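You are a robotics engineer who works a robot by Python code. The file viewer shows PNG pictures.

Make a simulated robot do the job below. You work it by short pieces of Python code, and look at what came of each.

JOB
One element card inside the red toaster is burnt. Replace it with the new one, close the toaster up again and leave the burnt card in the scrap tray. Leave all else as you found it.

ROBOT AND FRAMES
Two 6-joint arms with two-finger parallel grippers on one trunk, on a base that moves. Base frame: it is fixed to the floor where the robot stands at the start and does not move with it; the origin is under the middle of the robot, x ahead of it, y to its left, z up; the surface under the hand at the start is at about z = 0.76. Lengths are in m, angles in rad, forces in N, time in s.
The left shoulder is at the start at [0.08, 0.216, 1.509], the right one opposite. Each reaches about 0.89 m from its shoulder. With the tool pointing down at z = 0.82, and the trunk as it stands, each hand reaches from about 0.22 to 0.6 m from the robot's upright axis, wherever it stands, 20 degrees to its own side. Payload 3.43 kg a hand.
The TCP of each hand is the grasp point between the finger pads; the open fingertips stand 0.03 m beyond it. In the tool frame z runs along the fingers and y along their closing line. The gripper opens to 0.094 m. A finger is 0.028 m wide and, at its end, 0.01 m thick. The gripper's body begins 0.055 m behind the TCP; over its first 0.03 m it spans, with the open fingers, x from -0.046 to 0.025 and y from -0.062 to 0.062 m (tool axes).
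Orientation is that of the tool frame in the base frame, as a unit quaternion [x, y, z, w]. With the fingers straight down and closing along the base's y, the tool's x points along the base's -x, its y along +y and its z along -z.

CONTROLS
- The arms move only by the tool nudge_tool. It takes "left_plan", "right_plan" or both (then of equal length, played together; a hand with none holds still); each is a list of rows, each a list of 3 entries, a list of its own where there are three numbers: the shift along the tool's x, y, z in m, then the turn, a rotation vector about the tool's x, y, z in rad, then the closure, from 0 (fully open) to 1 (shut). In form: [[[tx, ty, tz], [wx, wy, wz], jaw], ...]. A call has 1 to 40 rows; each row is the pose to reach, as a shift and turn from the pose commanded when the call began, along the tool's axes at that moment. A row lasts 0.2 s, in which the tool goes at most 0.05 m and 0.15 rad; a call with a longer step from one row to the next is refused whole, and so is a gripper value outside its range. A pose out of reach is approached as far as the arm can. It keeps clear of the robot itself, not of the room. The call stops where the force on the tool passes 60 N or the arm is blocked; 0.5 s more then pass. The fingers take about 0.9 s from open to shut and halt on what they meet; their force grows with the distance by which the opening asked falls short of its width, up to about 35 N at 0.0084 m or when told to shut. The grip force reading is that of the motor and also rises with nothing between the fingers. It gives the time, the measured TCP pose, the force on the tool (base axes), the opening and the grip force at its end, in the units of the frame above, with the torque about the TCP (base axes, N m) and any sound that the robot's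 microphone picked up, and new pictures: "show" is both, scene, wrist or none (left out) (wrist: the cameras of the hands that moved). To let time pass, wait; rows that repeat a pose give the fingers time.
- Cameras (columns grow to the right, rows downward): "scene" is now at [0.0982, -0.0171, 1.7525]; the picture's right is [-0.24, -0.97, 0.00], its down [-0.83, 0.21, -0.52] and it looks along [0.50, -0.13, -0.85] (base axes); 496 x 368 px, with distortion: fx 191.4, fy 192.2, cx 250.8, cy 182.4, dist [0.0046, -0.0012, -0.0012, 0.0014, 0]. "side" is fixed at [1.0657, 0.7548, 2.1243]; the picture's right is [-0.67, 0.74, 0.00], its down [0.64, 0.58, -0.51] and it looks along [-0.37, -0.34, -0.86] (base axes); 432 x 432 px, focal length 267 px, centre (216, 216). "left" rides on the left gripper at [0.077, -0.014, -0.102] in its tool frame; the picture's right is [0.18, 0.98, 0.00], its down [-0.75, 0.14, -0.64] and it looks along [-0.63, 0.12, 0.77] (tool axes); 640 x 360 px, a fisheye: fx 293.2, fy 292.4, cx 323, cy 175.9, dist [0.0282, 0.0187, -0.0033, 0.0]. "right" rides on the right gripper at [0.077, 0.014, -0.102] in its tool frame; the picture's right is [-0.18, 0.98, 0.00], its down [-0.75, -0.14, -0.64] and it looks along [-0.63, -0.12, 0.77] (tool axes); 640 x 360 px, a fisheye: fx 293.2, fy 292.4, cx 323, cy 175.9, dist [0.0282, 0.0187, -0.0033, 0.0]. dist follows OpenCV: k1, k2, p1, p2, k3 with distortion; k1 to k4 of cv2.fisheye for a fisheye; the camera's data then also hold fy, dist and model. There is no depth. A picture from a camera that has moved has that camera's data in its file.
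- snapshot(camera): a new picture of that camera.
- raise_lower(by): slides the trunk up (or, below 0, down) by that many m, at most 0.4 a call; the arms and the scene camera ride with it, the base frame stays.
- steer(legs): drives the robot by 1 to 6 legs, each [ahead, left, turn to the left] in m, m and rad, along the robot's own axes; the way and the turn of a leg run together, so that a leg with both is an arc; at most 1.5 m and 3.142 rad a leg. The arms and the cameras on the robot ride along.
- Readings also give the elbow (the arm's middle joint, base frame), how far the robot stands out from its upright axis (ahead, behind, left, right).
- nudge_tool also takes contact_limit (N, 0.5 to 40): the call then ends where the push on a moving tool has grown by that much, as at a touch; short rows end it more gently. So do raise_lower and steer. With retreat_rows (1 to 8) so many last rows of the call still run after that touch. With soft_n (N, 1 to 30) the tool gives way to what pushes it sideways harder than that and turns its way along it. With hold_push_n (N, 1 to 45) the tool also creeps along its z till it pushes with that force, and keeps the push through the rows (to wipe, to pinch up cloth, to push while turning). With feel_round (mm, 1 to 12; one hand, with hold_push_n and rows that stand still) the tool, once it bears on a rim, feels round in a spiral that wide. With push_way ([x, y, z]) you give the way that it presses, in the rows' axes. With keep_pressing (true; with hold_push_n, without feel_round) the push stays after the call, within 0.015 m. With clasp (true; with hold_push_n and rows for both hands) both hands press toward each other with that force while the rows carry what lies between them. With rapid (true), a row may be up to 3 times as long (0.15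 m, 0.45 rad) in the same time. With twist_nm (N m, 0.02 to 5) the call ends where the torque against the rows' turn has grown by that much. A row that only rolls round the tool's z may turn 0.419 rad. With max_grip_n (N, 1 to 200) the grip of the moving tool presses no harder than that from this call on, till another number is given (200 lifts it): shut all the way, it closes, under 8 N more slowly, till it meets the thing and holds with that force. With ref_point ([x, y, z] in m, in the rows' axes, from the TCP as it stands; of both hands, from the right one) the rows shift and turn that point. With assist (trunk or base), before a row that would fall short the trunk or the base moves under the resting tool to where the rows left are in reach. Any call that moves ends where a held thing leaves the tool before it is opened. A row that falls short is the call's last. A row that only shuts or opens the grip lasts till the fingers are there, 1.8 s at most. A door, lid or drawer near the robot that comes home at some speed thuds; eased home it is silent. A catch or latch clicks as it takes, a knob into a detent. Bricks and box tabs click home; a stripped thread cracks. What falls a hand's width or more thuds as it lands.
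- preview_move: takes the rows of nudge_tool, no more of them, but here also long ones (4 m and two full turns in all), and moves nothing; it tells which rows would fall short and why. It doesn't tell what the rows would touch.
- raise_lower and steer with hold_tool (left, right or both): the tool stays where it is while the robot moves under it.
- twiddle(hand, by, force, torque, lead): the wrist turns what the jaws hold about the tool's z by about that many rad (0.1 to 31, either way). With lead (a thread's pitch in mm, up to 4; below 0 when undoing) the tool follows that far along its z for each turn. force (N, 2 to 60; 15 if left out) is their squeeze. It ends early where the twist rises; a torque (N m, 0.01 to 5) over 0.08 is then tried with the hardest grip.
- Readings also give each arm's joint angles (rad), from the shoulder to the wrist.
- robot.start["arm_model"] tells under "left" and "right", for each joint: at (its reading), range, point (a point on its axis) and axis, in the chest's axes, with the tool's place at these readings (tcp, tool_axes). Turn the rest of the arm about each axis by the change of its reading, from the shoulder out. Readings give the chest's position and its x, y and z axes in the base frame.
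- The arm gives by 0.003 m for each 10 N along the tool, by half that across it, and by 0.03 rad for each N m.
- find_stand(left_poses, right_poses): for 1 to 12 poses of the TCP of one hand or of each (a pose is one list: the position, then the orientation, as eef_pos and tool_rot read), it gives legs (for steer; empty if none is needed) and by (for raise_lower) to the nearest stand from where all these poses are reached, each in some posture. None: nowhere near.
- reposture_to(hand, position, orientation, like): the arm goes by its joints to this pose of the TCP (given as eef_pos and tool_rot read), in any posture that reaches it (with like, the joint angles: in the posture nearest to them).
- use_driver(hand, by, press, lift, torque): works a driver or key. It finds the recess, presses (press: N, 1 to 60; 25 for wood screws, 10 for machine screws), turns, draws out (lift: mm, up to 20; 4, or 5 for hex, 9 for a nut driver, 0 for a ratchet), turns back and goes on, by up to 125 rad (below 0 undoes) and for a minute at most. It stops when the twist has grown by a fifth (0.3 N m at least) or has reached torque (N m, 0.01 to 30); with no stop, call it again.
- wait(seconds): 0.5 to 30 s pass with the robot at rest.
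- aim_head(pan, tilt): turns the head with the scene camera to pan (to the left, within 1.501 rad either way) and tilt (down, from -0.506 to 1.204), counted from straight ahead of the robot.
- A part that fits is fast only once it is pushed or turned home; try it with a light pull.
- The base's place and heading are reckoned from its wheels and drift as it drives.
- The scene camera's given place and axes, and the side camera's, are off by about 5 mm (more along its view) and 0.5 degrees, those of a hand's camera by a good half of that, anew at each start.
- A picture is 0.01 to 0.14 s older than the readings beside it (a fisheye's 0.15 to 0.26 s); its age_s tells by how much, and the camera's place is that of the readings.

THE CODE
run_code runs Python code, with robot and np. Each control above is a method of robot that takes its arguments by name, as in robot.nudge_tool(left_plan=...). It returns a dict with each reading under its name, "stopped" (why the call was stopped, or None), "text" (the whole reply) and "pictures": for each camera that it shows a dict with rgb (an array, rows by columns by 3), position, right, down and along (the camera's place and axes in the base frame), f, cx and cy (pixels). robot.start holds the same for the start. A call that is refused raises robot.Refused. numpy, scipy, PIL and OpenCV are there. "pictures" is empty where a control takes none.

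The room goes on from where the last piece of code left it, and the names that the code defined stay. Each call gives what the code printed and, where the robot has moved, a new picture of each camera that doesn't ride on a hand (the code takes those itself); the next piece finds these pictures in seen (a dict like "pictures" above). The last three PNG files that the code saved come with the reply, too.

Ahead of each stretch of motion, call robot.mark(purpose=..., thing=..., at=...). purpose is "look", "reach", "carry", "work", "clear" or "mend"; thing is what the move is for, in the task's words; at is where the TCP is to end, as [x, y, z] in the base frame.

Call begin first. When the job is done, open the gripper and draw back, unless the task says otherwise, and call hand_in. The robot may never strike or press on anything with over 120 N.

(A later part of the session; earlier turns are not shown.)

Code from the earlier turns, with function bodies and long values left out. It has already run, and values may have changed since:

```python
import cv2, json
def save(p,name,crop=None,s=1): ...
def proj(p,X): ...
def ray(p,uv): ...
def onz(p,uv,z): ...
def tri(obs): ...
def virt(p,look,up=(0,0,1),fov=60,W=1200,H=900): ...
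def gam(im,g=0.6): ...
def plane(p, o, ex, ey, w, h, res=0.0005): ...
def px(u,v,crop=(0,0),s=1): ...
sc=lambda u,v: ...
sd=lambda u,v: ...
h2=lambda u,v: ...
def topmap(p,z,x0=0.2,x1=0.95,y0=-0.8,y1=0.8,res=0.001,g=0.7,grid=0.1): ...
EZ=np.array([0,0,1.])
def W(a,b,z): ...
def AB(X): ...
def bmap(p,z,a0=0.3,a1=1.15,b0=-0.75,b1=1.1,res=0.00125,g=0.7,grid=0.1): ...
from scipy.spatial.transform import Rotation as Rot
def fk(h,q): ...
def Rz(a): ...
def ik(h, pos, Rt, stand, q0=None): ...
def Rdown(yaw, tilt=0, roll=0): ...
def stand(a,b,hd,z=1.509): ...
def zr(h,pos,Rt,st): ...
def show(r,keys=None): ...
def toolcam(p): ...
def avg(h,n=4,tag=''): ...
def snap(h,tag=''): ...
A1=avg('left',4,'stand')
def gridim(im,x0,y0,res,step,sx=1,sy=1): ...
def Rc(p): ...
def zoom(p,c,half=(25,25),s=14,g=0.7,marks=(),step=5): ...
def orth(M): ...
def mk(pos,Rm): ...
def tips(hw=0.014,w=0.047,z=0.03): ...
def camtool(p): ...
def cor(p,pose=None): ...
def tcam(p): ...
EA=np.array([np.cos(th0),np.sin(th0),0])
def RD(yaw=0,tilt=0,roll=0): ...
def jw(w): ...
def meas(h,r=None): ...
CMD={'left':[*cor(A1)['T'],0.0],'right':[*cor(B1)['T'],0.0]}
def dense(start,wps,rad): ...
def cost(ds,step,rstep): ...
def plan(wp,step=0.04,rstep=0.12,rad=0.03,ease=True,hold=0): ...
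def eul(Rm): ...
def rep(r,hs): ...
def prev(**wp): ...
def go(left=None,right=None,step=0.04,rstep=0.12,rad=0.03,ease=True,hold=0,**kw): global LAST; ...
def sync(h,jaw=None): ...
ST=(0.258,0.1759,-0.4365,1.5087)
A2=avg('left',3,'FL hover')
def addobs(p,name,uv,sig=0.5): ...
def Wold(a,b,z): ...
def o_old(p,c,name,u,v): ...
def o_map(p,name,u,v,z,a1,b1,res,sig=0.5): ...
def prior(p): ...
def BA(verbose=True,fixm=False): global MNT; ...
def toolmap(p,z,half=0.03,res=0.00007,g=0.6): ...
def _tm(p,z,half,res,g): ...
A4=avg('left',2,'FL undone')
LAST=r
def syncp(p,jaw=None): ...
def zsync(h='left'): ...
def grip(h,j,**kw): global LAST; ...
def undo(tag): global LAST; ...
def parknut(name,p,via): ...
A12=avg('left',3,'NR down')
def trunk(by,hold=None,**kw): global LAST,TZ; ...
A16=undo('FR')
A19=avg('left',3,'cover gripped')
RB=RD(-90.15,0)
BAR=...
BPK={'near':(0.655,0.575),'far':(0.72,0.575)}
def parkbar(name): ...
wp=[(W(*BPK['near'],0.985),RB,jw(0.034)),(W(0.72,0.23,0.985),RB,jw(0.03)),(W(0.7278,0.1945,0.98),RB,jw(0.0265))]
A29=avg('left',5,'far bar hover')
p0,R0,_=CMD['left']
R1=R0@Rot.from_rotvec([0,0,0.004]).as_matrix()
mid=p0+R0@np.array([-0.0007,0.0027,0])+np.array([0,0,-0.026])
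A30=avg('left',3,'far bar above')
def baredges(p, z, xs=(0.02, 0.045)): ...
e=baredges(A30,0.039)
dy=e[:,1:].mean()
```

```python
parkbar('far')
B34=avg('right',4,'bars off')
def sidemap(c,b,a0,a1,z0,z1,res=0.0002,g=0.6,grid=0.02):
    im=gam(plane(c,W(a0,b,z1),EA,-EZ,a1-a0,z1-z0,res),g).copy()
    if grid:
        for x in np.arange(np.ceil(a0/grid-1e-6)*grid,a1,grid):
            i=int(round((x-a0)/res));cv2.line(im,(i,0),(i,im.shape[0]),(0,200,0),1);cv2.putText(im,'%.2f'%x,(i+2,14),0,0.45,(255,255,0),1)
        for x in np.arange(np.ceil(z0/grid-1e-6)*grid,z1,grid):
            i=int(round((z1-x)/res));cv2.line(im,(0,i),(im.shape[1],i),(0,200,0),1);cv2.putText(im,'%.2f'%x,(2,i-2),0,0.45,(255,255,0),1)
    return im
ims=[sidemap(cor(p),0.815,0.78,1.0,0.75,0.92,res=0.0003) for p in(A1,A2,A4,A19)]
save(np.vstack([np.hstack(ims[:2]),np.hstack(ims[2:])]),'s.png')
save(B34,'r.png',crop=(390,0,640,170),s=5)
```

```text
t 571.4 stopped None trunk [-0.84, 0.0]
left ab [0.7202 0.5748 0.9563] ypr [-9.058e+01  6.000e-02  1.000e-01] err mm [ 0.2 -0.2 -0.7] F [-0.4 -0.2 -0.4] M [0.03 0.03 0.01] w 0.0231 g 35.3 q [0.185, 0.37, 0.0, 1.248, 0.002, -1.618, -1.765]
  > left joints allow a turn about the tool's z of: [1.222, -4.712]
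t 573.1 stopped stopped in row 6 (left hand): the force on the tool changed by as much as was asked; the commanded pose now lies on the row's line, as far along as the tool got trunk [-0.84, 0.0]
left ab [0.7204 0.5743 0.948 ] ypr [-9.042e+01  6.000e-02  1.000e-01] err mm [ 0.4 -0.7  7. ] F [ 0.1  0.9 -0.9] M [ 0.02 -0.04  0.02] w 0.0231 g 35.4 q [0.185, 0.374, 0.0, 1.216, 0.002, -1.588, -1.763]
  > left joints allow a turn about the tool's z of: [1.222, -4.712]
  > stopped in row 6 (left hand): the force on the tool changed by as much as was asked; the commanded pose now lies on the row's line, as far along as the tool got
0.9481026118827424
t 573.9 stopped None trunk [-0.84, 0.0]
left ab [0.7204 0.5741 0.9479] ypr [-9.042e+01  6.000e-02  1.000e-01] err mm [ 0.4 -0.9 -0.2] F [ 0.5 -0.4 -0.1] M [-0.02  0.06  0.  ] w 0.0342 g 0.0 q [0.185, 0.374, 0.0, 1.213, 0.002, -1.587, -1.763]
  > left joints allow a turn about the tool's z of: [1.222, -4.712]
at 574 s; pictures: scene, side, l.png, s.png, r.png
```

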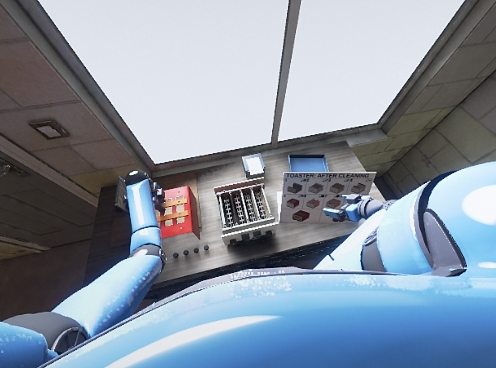

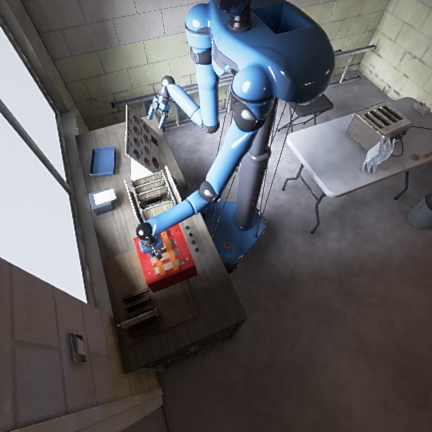

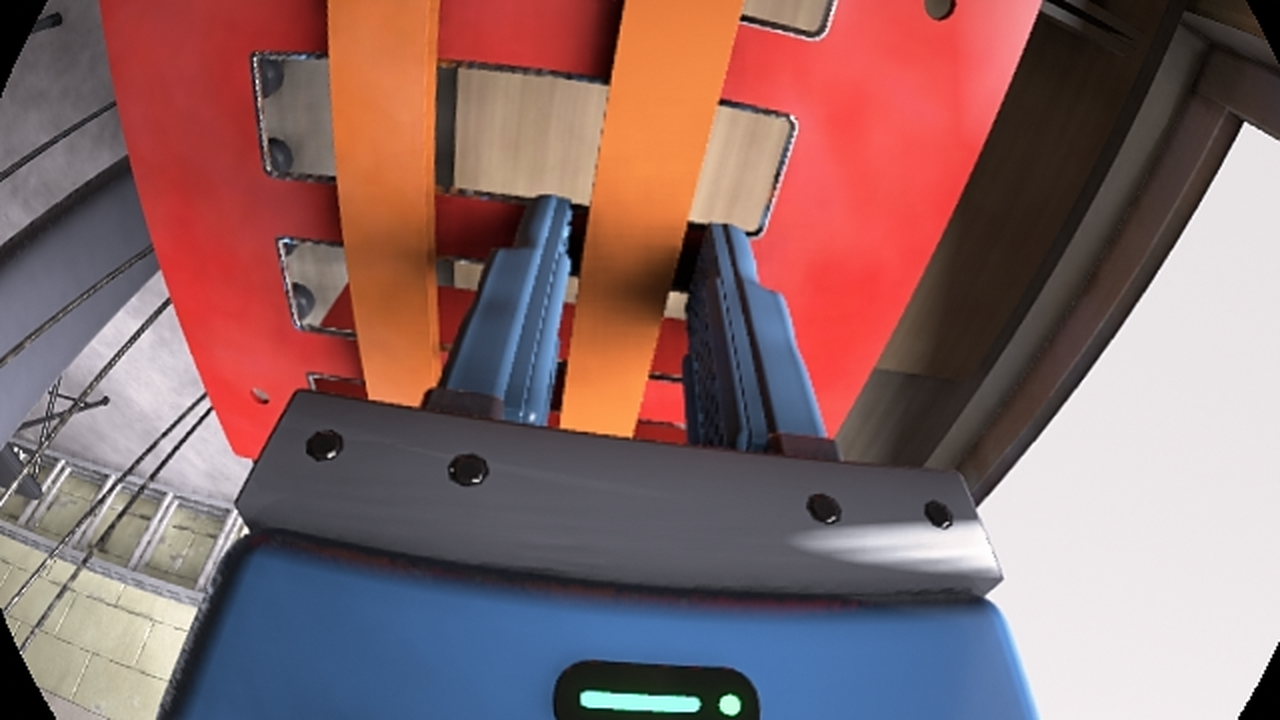

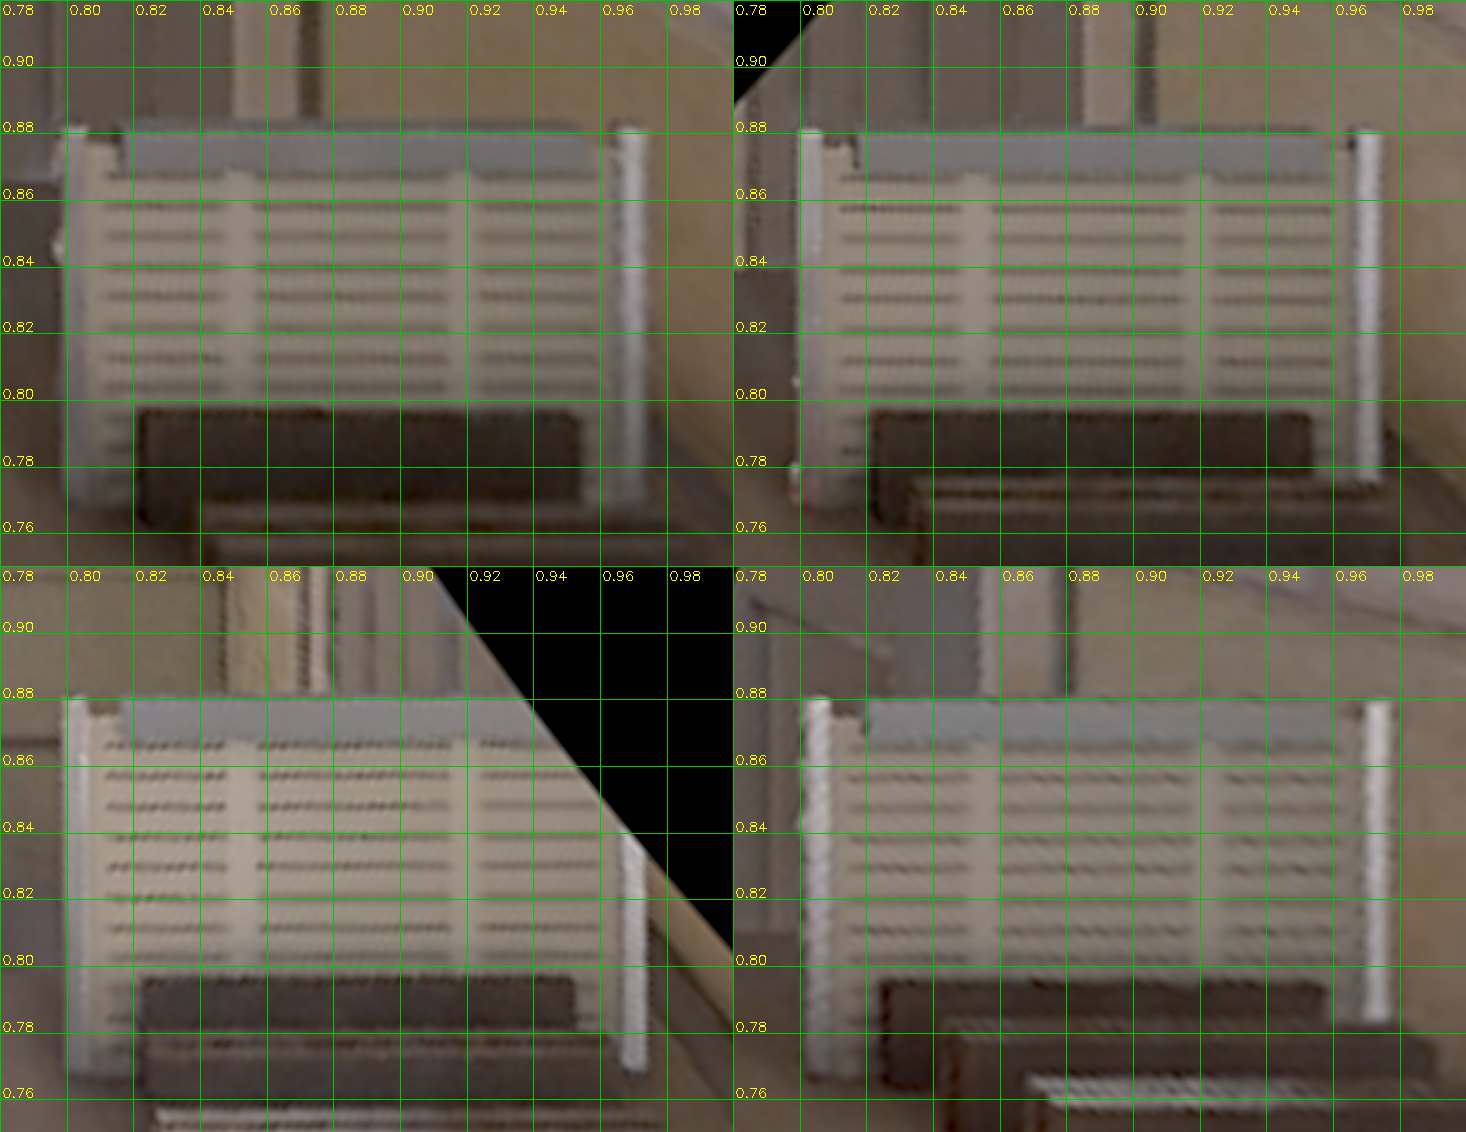

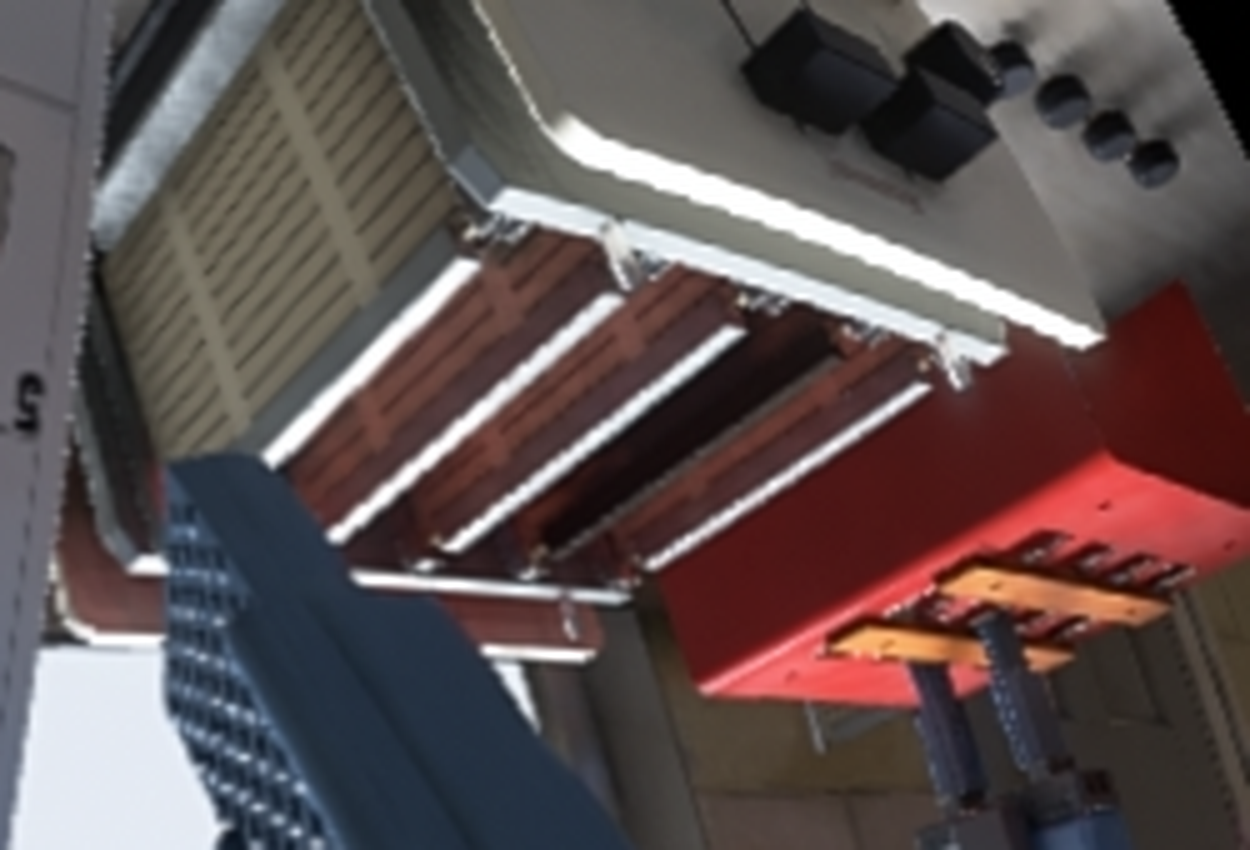

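```python
TL=W(0.6998,-0.0098,1.0235);TR=W(0.6018,-0.4136,1.0248)
BL=onz(cor(A16),(487.5,68),0.758);print('BL',AB(BL),AB(onz(cor(A12),(66,192),0.758)))
nb=np.cross(TR-TL,BL-TL);nb/=np.linalg.norm(nb)
if nb@EA>0: nb=-nb
print(AB(nb))
def handpts(p,Rm,w=0.094,h='right'):
    s=1 if h=='right' else -1
    L=[(x,y*(w/2+0.01),z) for x in(-0.014,0.014) for y in(-1,1) for z in(0.03,0)]+[(x,y,z) for x in(-0.046,0.025) for y in(-0.062,0.062) for z in(-0.055,-0.085)]+[(0.077+x,s*0.014+y,-0.102+z) for x in(-0.02,0.025) for y in(-0.02,0.02) for z in(-0.02,0.02)]
    return p+np.array(L)@Rm.T
Hp=handpts(CMD['right'][0]+[0,0,-0.23],CMD['right'][1]);print('board gap',((Hp-TL)@nb).min(),'min z',Hp[:,2].min())
RN=RD(0,30)
GN=W(0.886,0.814,0.8745)-0.018*RN[:,2];print(AB(GN))
for dz in(0.21,0.23,0.25): print(dz,[np.round(x,3) for x in ik('left',GN,RN,ST[:3]+(ST[3]-dz,))[:2]])
HN=GN-0.045*RN[:,2];print(AB(HN))
wp=[(W(*BPK['far'],1.0),RD(-90),jw(0.034)),(HN+[0,0,0.23],RN,jw(0.04))]
prev(left=wp)
```

```text
BL [0.55302282 0.02538759 0.758     ] [ 0.45268128 -0.38506928  0.758     ]
[-0.84445071  0.20653454  0.49421299]
board gap 0.0229219441005479 min z 0.8173953685624157
[0.877      0.814      0.89008846]
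0.21 [array([ 0.553,  0.927,  0.   ,  0.625,  0.297, -1.112, -0.625]), np.float64(0.0)]
0.23 [array([ 0.553,  0.914,  0.   ,  0.712,  0.287, -1.184, -0.601]), np.float64(0.0)]
0.25 [array([ 0.553,  0.911,  0.   ,  0.781,  0.28 , -1.247, -0.582]), np.float64(0.0)]
[0.8545    0.814     0.9290596]
17 rows every row is in reach
at 574 s; pictures: scene, side
```

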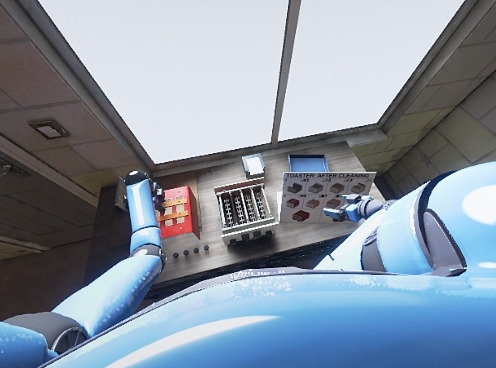

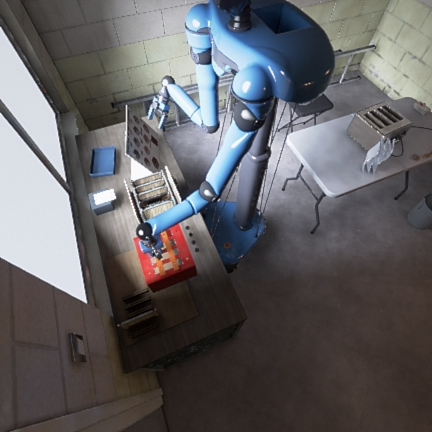

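```python
robot.mark(purpose='reach',thing='new element card',at=GN.tolist())
go(left=wp,step=0.045,rstep=0.135,rad=0.03)
A35=avg('left',4,'above new')
trunk(-0.23)
A36=avg('left',5,'new hover');B36=avg('right',2,'low')
print(AB(prior(A36)[0]),eul(prior(A36)[1]))
save(gam(A36['rgb'],0.7),'l.png',s=2)
save(bmap(cor(A36),0.881,0.78,1.0,0.72,0.90,res=0.0002,g=0.7,grid=0.02),'r.png')
save(gam(A35['rgb'],0.7),'s.png',s=2)
```

```text
t 577.7 stopped None trunk [-0.84, 0.0]
left ab [0.8536 0.8141 1.1591] ypr [ 2.500e-01  3.016e+01 -3.000e-02] err mm [-0.9  0.1  0. ] F [-1.  -0.   0.8] M [ 0.01  0.03 -0.02] w 0.04 g 0.0 q [0.574, 0.813, 0.0, 1.03, 0.281, -1.395, -0.555]
  > left joints allow a turn about the tool's z of: [2.443, -3.491]
t 581.1 stopped None trunk [-0.61, 0.23]
left ab [0.853  0.8145 0.9289] ypr [ 0.27 30.29 -0.13] err mm [-1.5  0.5 -0.2] F [ 0.1 -1.1  0.2] M [ 0.01 -0.   -0.01] w 0.04 g 0.1 q [0.574, 0.813, 0.0, 1.028, 0.281, -1.393, -0.557]
right ab [ 0.4722 -0.1485  0.8511] ypr [20.17 34.94  0.08] err mm [2.2 1.5 1.1] F [-0.4  0.3 -0.4] M [-0.01 -0.02  0.01] w 0.0939 g 0.1 q [1.115, -0.19, 0.0, 2.203, 0.639, -1.871, -1.225]
[0.85353547 0.81436416 0.92880793] [ 0.28 30.26 -0.09]
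at 581 s; pictures: scene, side, l.png, r.png, s.png
```

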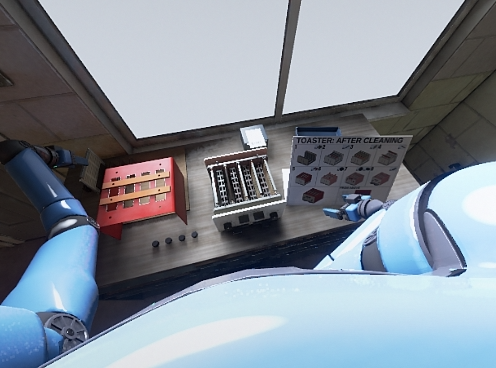

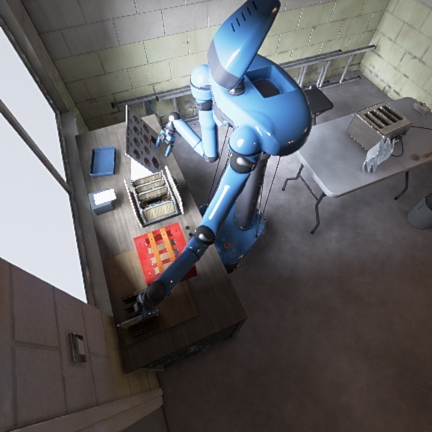

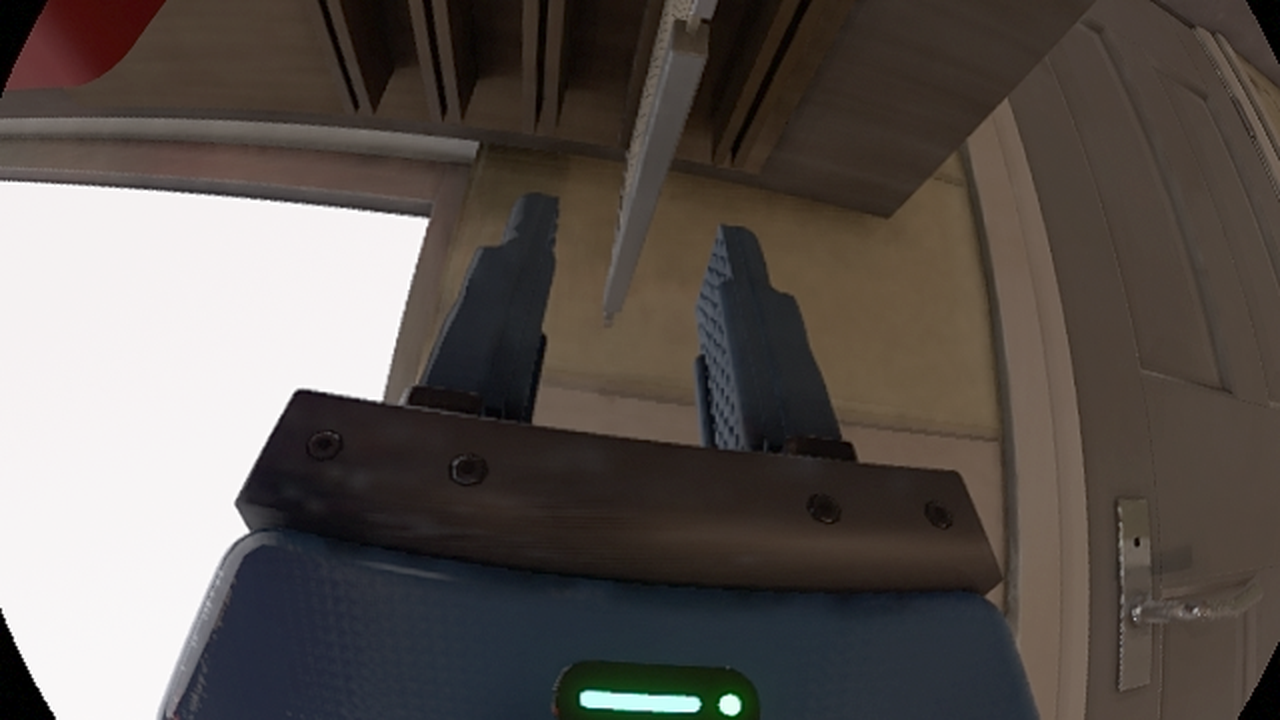

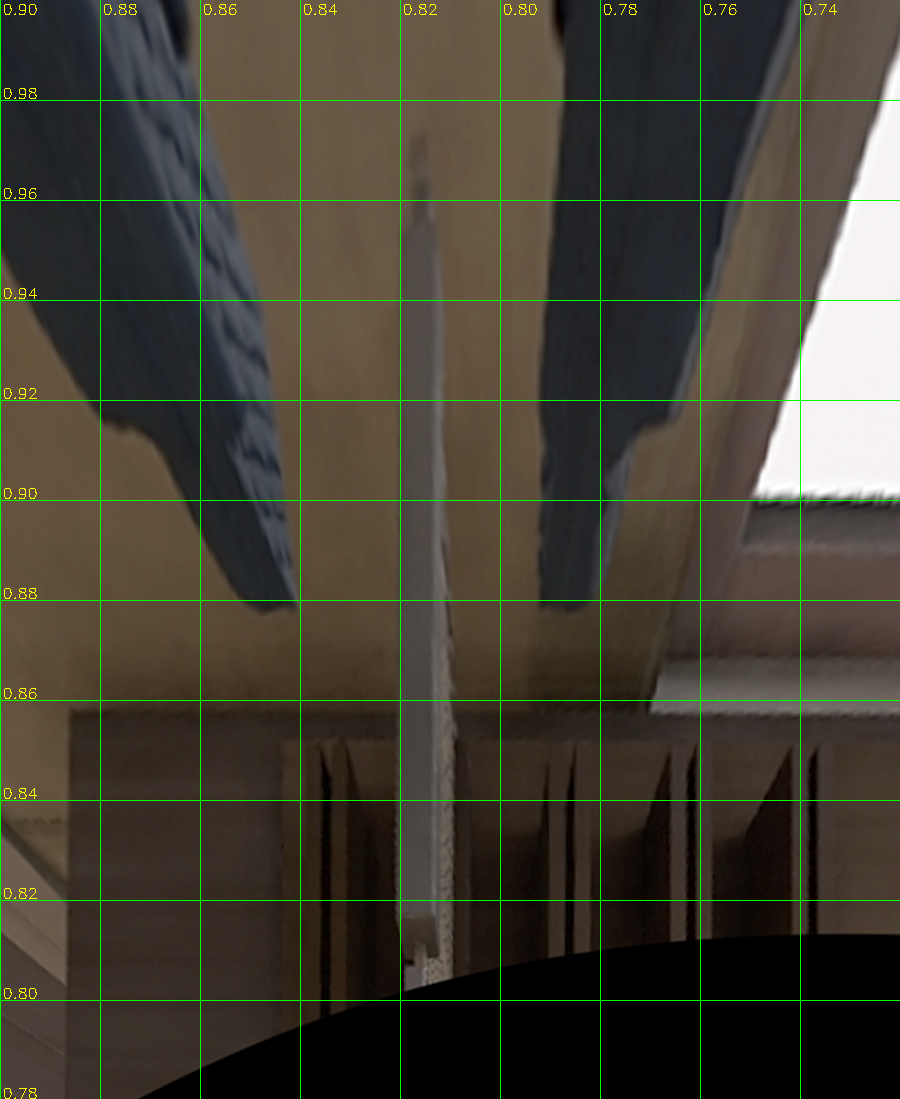

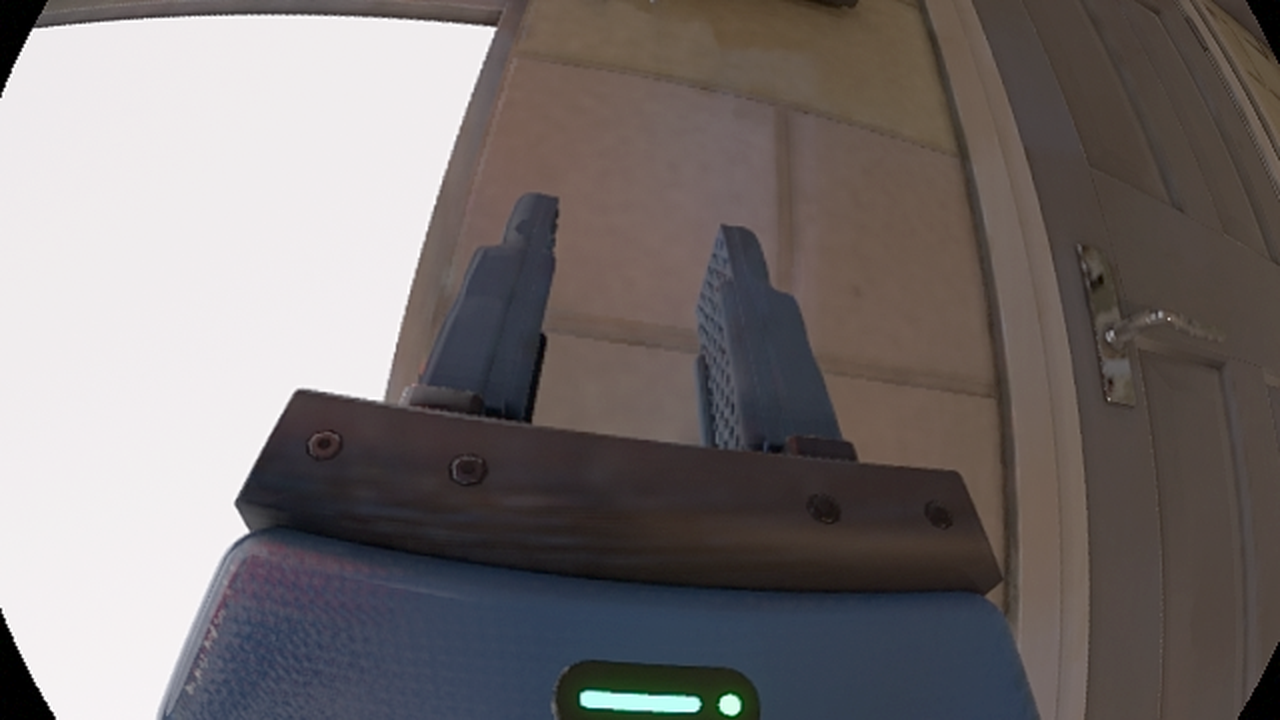

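```python
syncp(A36)
RN=RD(-0.3,30)
GN=W(0.8875,0.8164,0.8735)-0.018*RN[:,2];print(AB(GN))
go(left=[(GN,RN,jw(0.022))],step=0.015,hold=2)
A37=avg('left',5,'new open')
print(AB(prior(A37)[0]),eul(prior(A37)[1]))
save(bmap(cor(A37),0.880,0.78,1.0,0.77,0.86,res=0.0002,g=0.6,grid=0.01),'r.png')
save(gam(A37['rgb'],0.7),'l.png',s=2)
```

```text
[0.87850012 0.81644712 0.88908846]
t 583.0 stopped None trunk [-0.61, 0.23]
left ab [0.8792 0.8156 0.8889] ypr [-0.31 29.61 -0.13] err mm [ 0.7 -0.9 -0.2] F [ 0.7 -0.2  0.2] M [-0.01 -0.    0.01] w 0.0221 g 0.0 q [0.555, 0.915, 0.0, 0.71, 0.288, -1.192, -0.607]
  > left joints allow a turn about the tool's z of: [2.269, -3.491]
[0.87921299 0.81588732 0.88900802] [-0.26 29.58 -0.1 ]
at 583 s; pictures: scene, side, r.png, l.png
```

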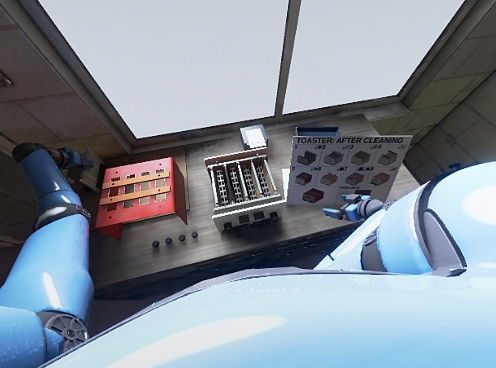

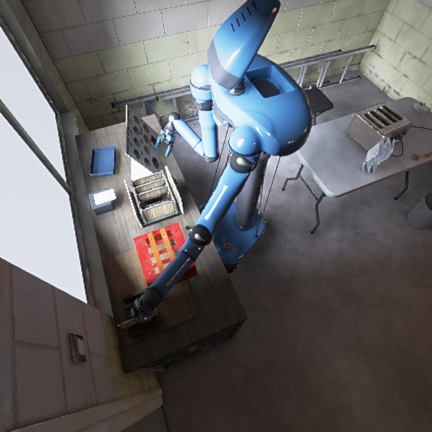

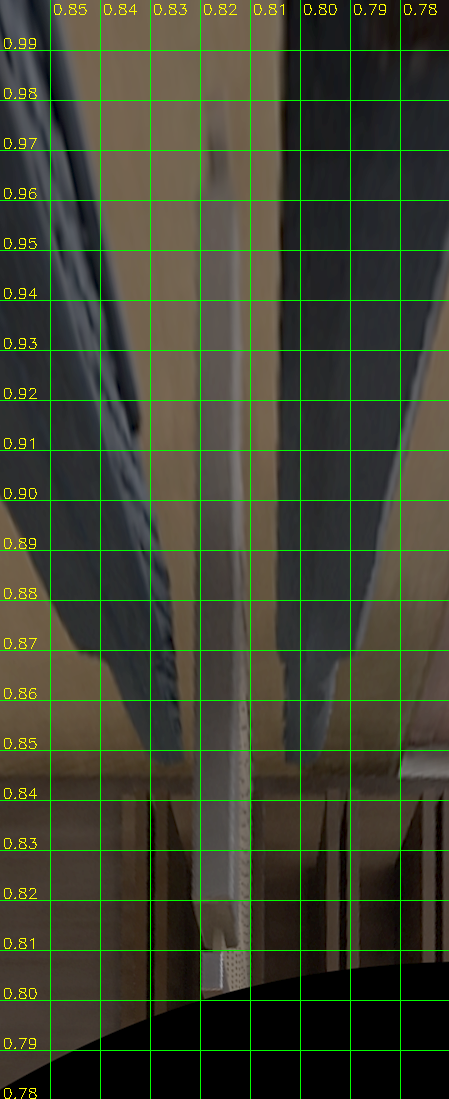

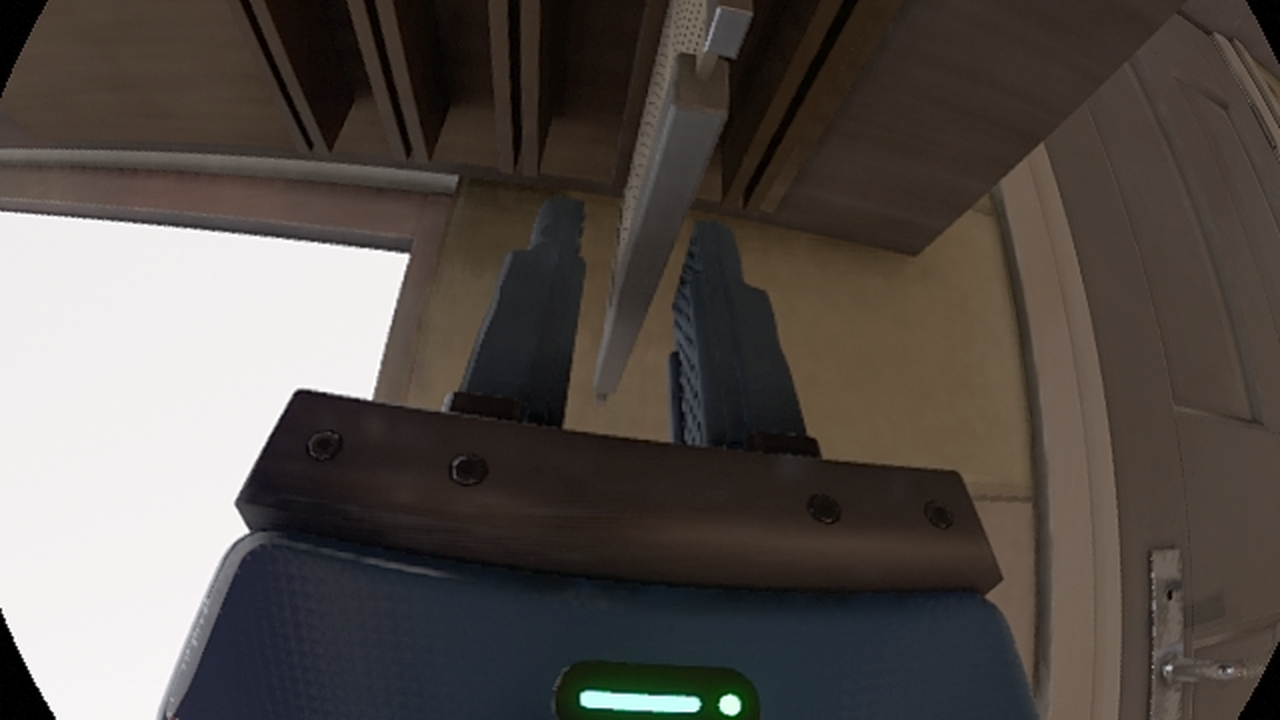

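```python
grip('left',1.0)
A38=avg('left',6,'new gripped');print(AB(prior(A38)[0]),eul(prior(A38)[1]))
robot.mark(purpose='carry',thing='new element card to the toaster',at=W(0.63,0.45,1.07).tolist())
if np.linalg.norm(LAST['left_ft_force'])<5 and LAST['left_gripper_width']>0.005:
    r=go(left=[(GN+[0,0,0.04],RN,1.0)],step=0.005,ease=False,contact_limit=6)
    A39=avg('left',6,'new lifted')
    if not r['stopped']:
        trunk(0.23)
        A40=avg('left',6,'new up');B40=avg('right',6,'new up')
        save(np.hstack([zoom(p,(335,105),(45,105),5,step=10) for p in(A38,A39,A40)]),'l.png')
        save(B40,'r.png',crop=(390,0,640,200),s=5)
```

```text
t 584.1 stopped None trunk [-0.61, 0.23]
left ab [0.8786 0.8156 0.8891] ypr [-0.31 29.61 -0.13] err mm [ 0.1 -0.8  0. ] F [0.  0.1 3.6] M [ 0.03  0.05 -0.04] w 0.0111 g 35.2 q [0.555, 0.915, 0.0, 0.712, 0.29, -1.192, -0.609]
  > left joints allow a turn about the tool's z of: [2.269, -3.491]
[0.87866511 0.81598156 0.88916734] [-0.26 29.59 -0.12]
t 586.1 stopped None trunk [-0.61, 0.23]
left ab [0.8784 0.816  0.9269] ypr [-0.31 29.61 -0.13] err mm [-0.1 -0.4 -2.2] F [-0.4 -0.6  0.4] M [-0.01 -0.   -0.01] w 0.0111 g 35.4 q [0.555, 0.918, 0.0, 0.824, 0.278, -1.304, -0.574]
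  > left joints allow a turn about the tool's z of: [2.443, -3.491]
t 589.6 stopped None trunk [-0.84, 0.0]
left ab [0.8794 0.8165 1.156 ] ypr [-0.31 29.61 -0.13] err mm [ 0.9  0.  -3.1] F [-0.4 -0.5 -1.7] M [-0.02  0.   -0.04] w 0.0111 g 35.4 q [0.555, 0.918, 0.0, 0.834, 0.276, -1.312, -0.571]
right ab [ 0.4724 -0.149   1.0794] ypr [19.99 34.73 -0.12] err mm [ 2.4  1.  -0.6] F [-0.2  0.   0.4] M [-0.   -0.01  0.02] w 0.0939 g 0.0 q [1.119, -0.188, 0.0, 2.208, 0.641, -1.878, -1.223]
at 590 s; pictures: scene, side, l.png, r.png
```

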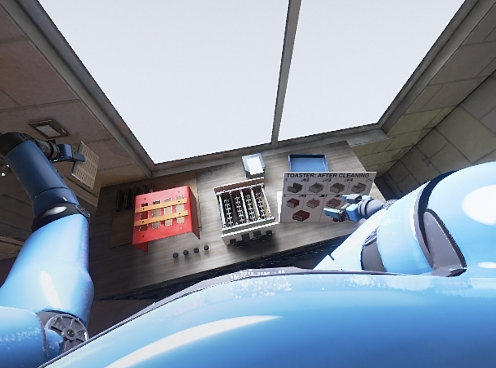

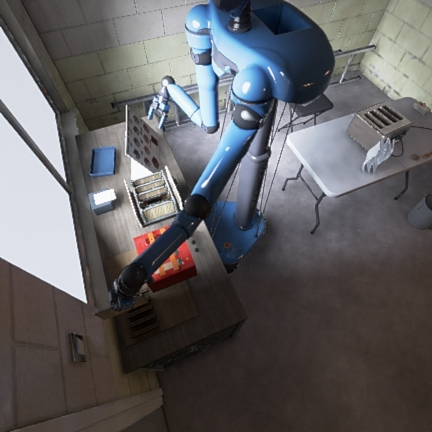

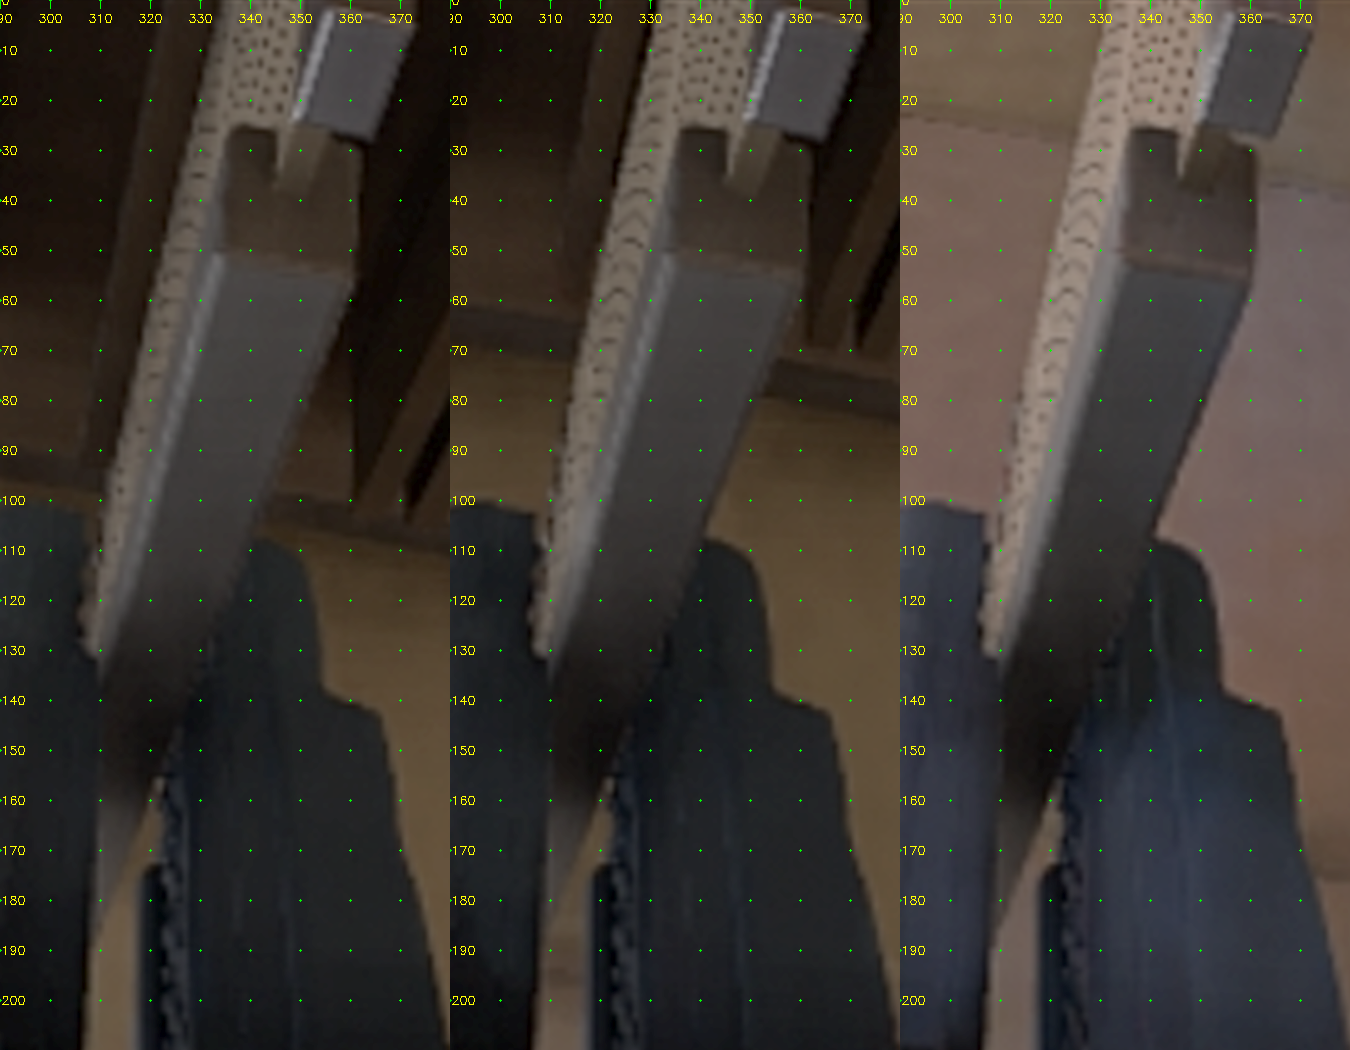

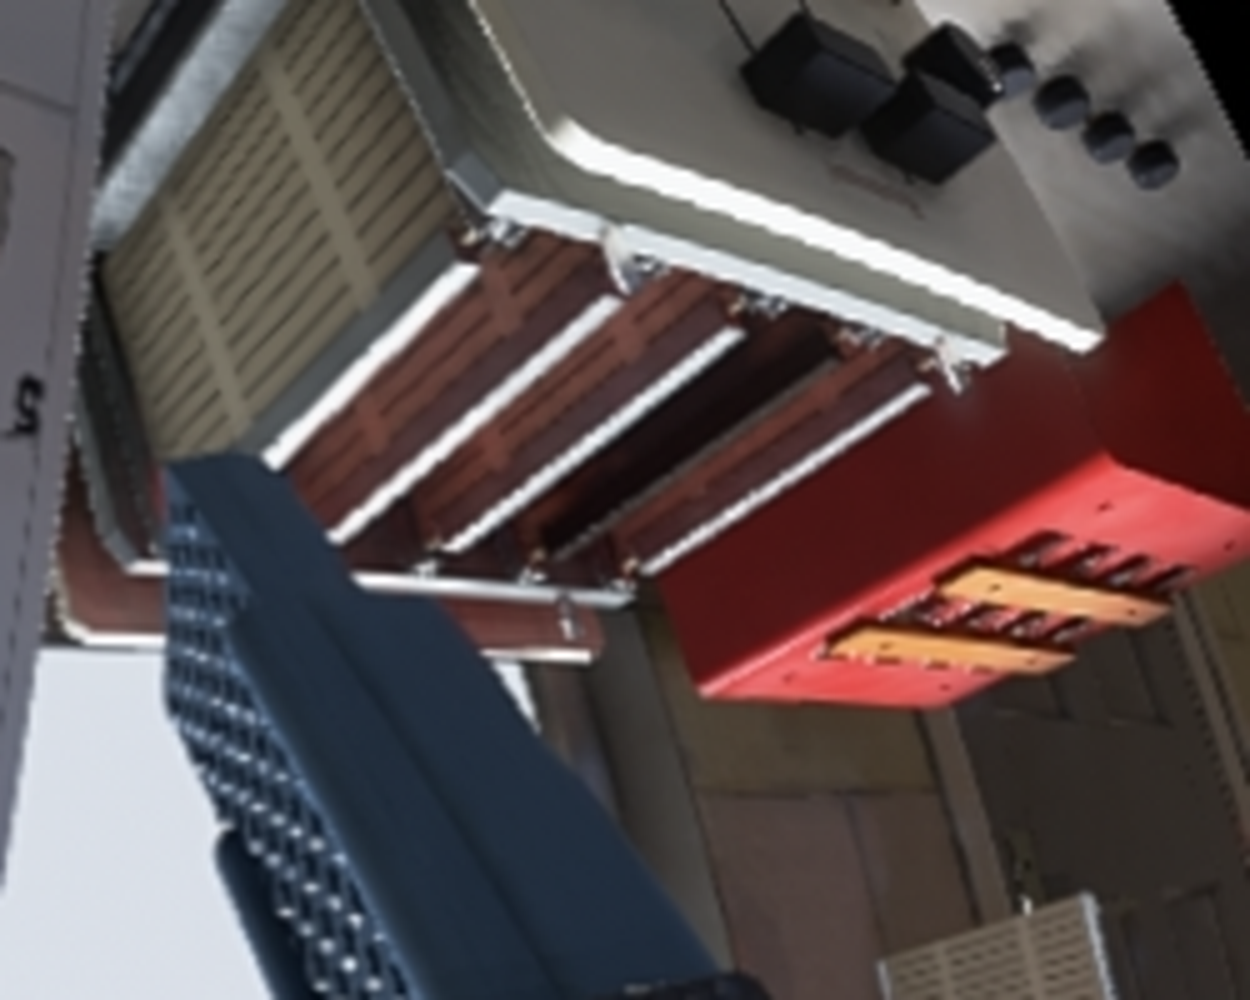

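```python
def yzmap(p,x,y0=-0.02,y1=0.02,z0=-0.02,z1=0.035,res=0.00006,g=0.5):
    im=gam(plane(tcam(p),(x,y0,z0),(0,1,0),(0,0,1),y1-y0,z1-z0,res),g).copy()
    for k in range(-20,20):
        i=int(round((k*0.005-y0)/res));cv2.line(im,(i,0),(i,2000),(0,200,0),1);cv2.putText(im,'y%d'%(k*5),(i+2,12),0,0.4,(255,255,255),1)
        i=int(round((k*0.005-z0)/res));cv2.line(im,(0,i),(2000,i),(0,200,0),1);cv2.putText(im,'z%d'%(k*5),(2,i-2),0,0.4,(255,255,255),1)
    return im
save(np.hstack([yzmap(A40,0.0138),yzmap(A37,0.0138)]),'l.png')
TNR=prior(A38)
def cardcam(p): return cor(p,TNR)
save(np.hstack([bmap(cardcam(p),0.880,0.79,0.92,0.795,0.84,res=0.0001,g=0.5,grid=0.005) for p in(A38,A40)]+[bmap(cor(A37),0.880,0.79,0.92,0.795,0.84,res=0.0001,g=0.5,grid=0.005)]),'r.png')
save(avg('side',4),'s.png',crop=(80,260,180,350),s=10)
```

```text
at 590 s; pictures: l.png, r.png, s.png
```

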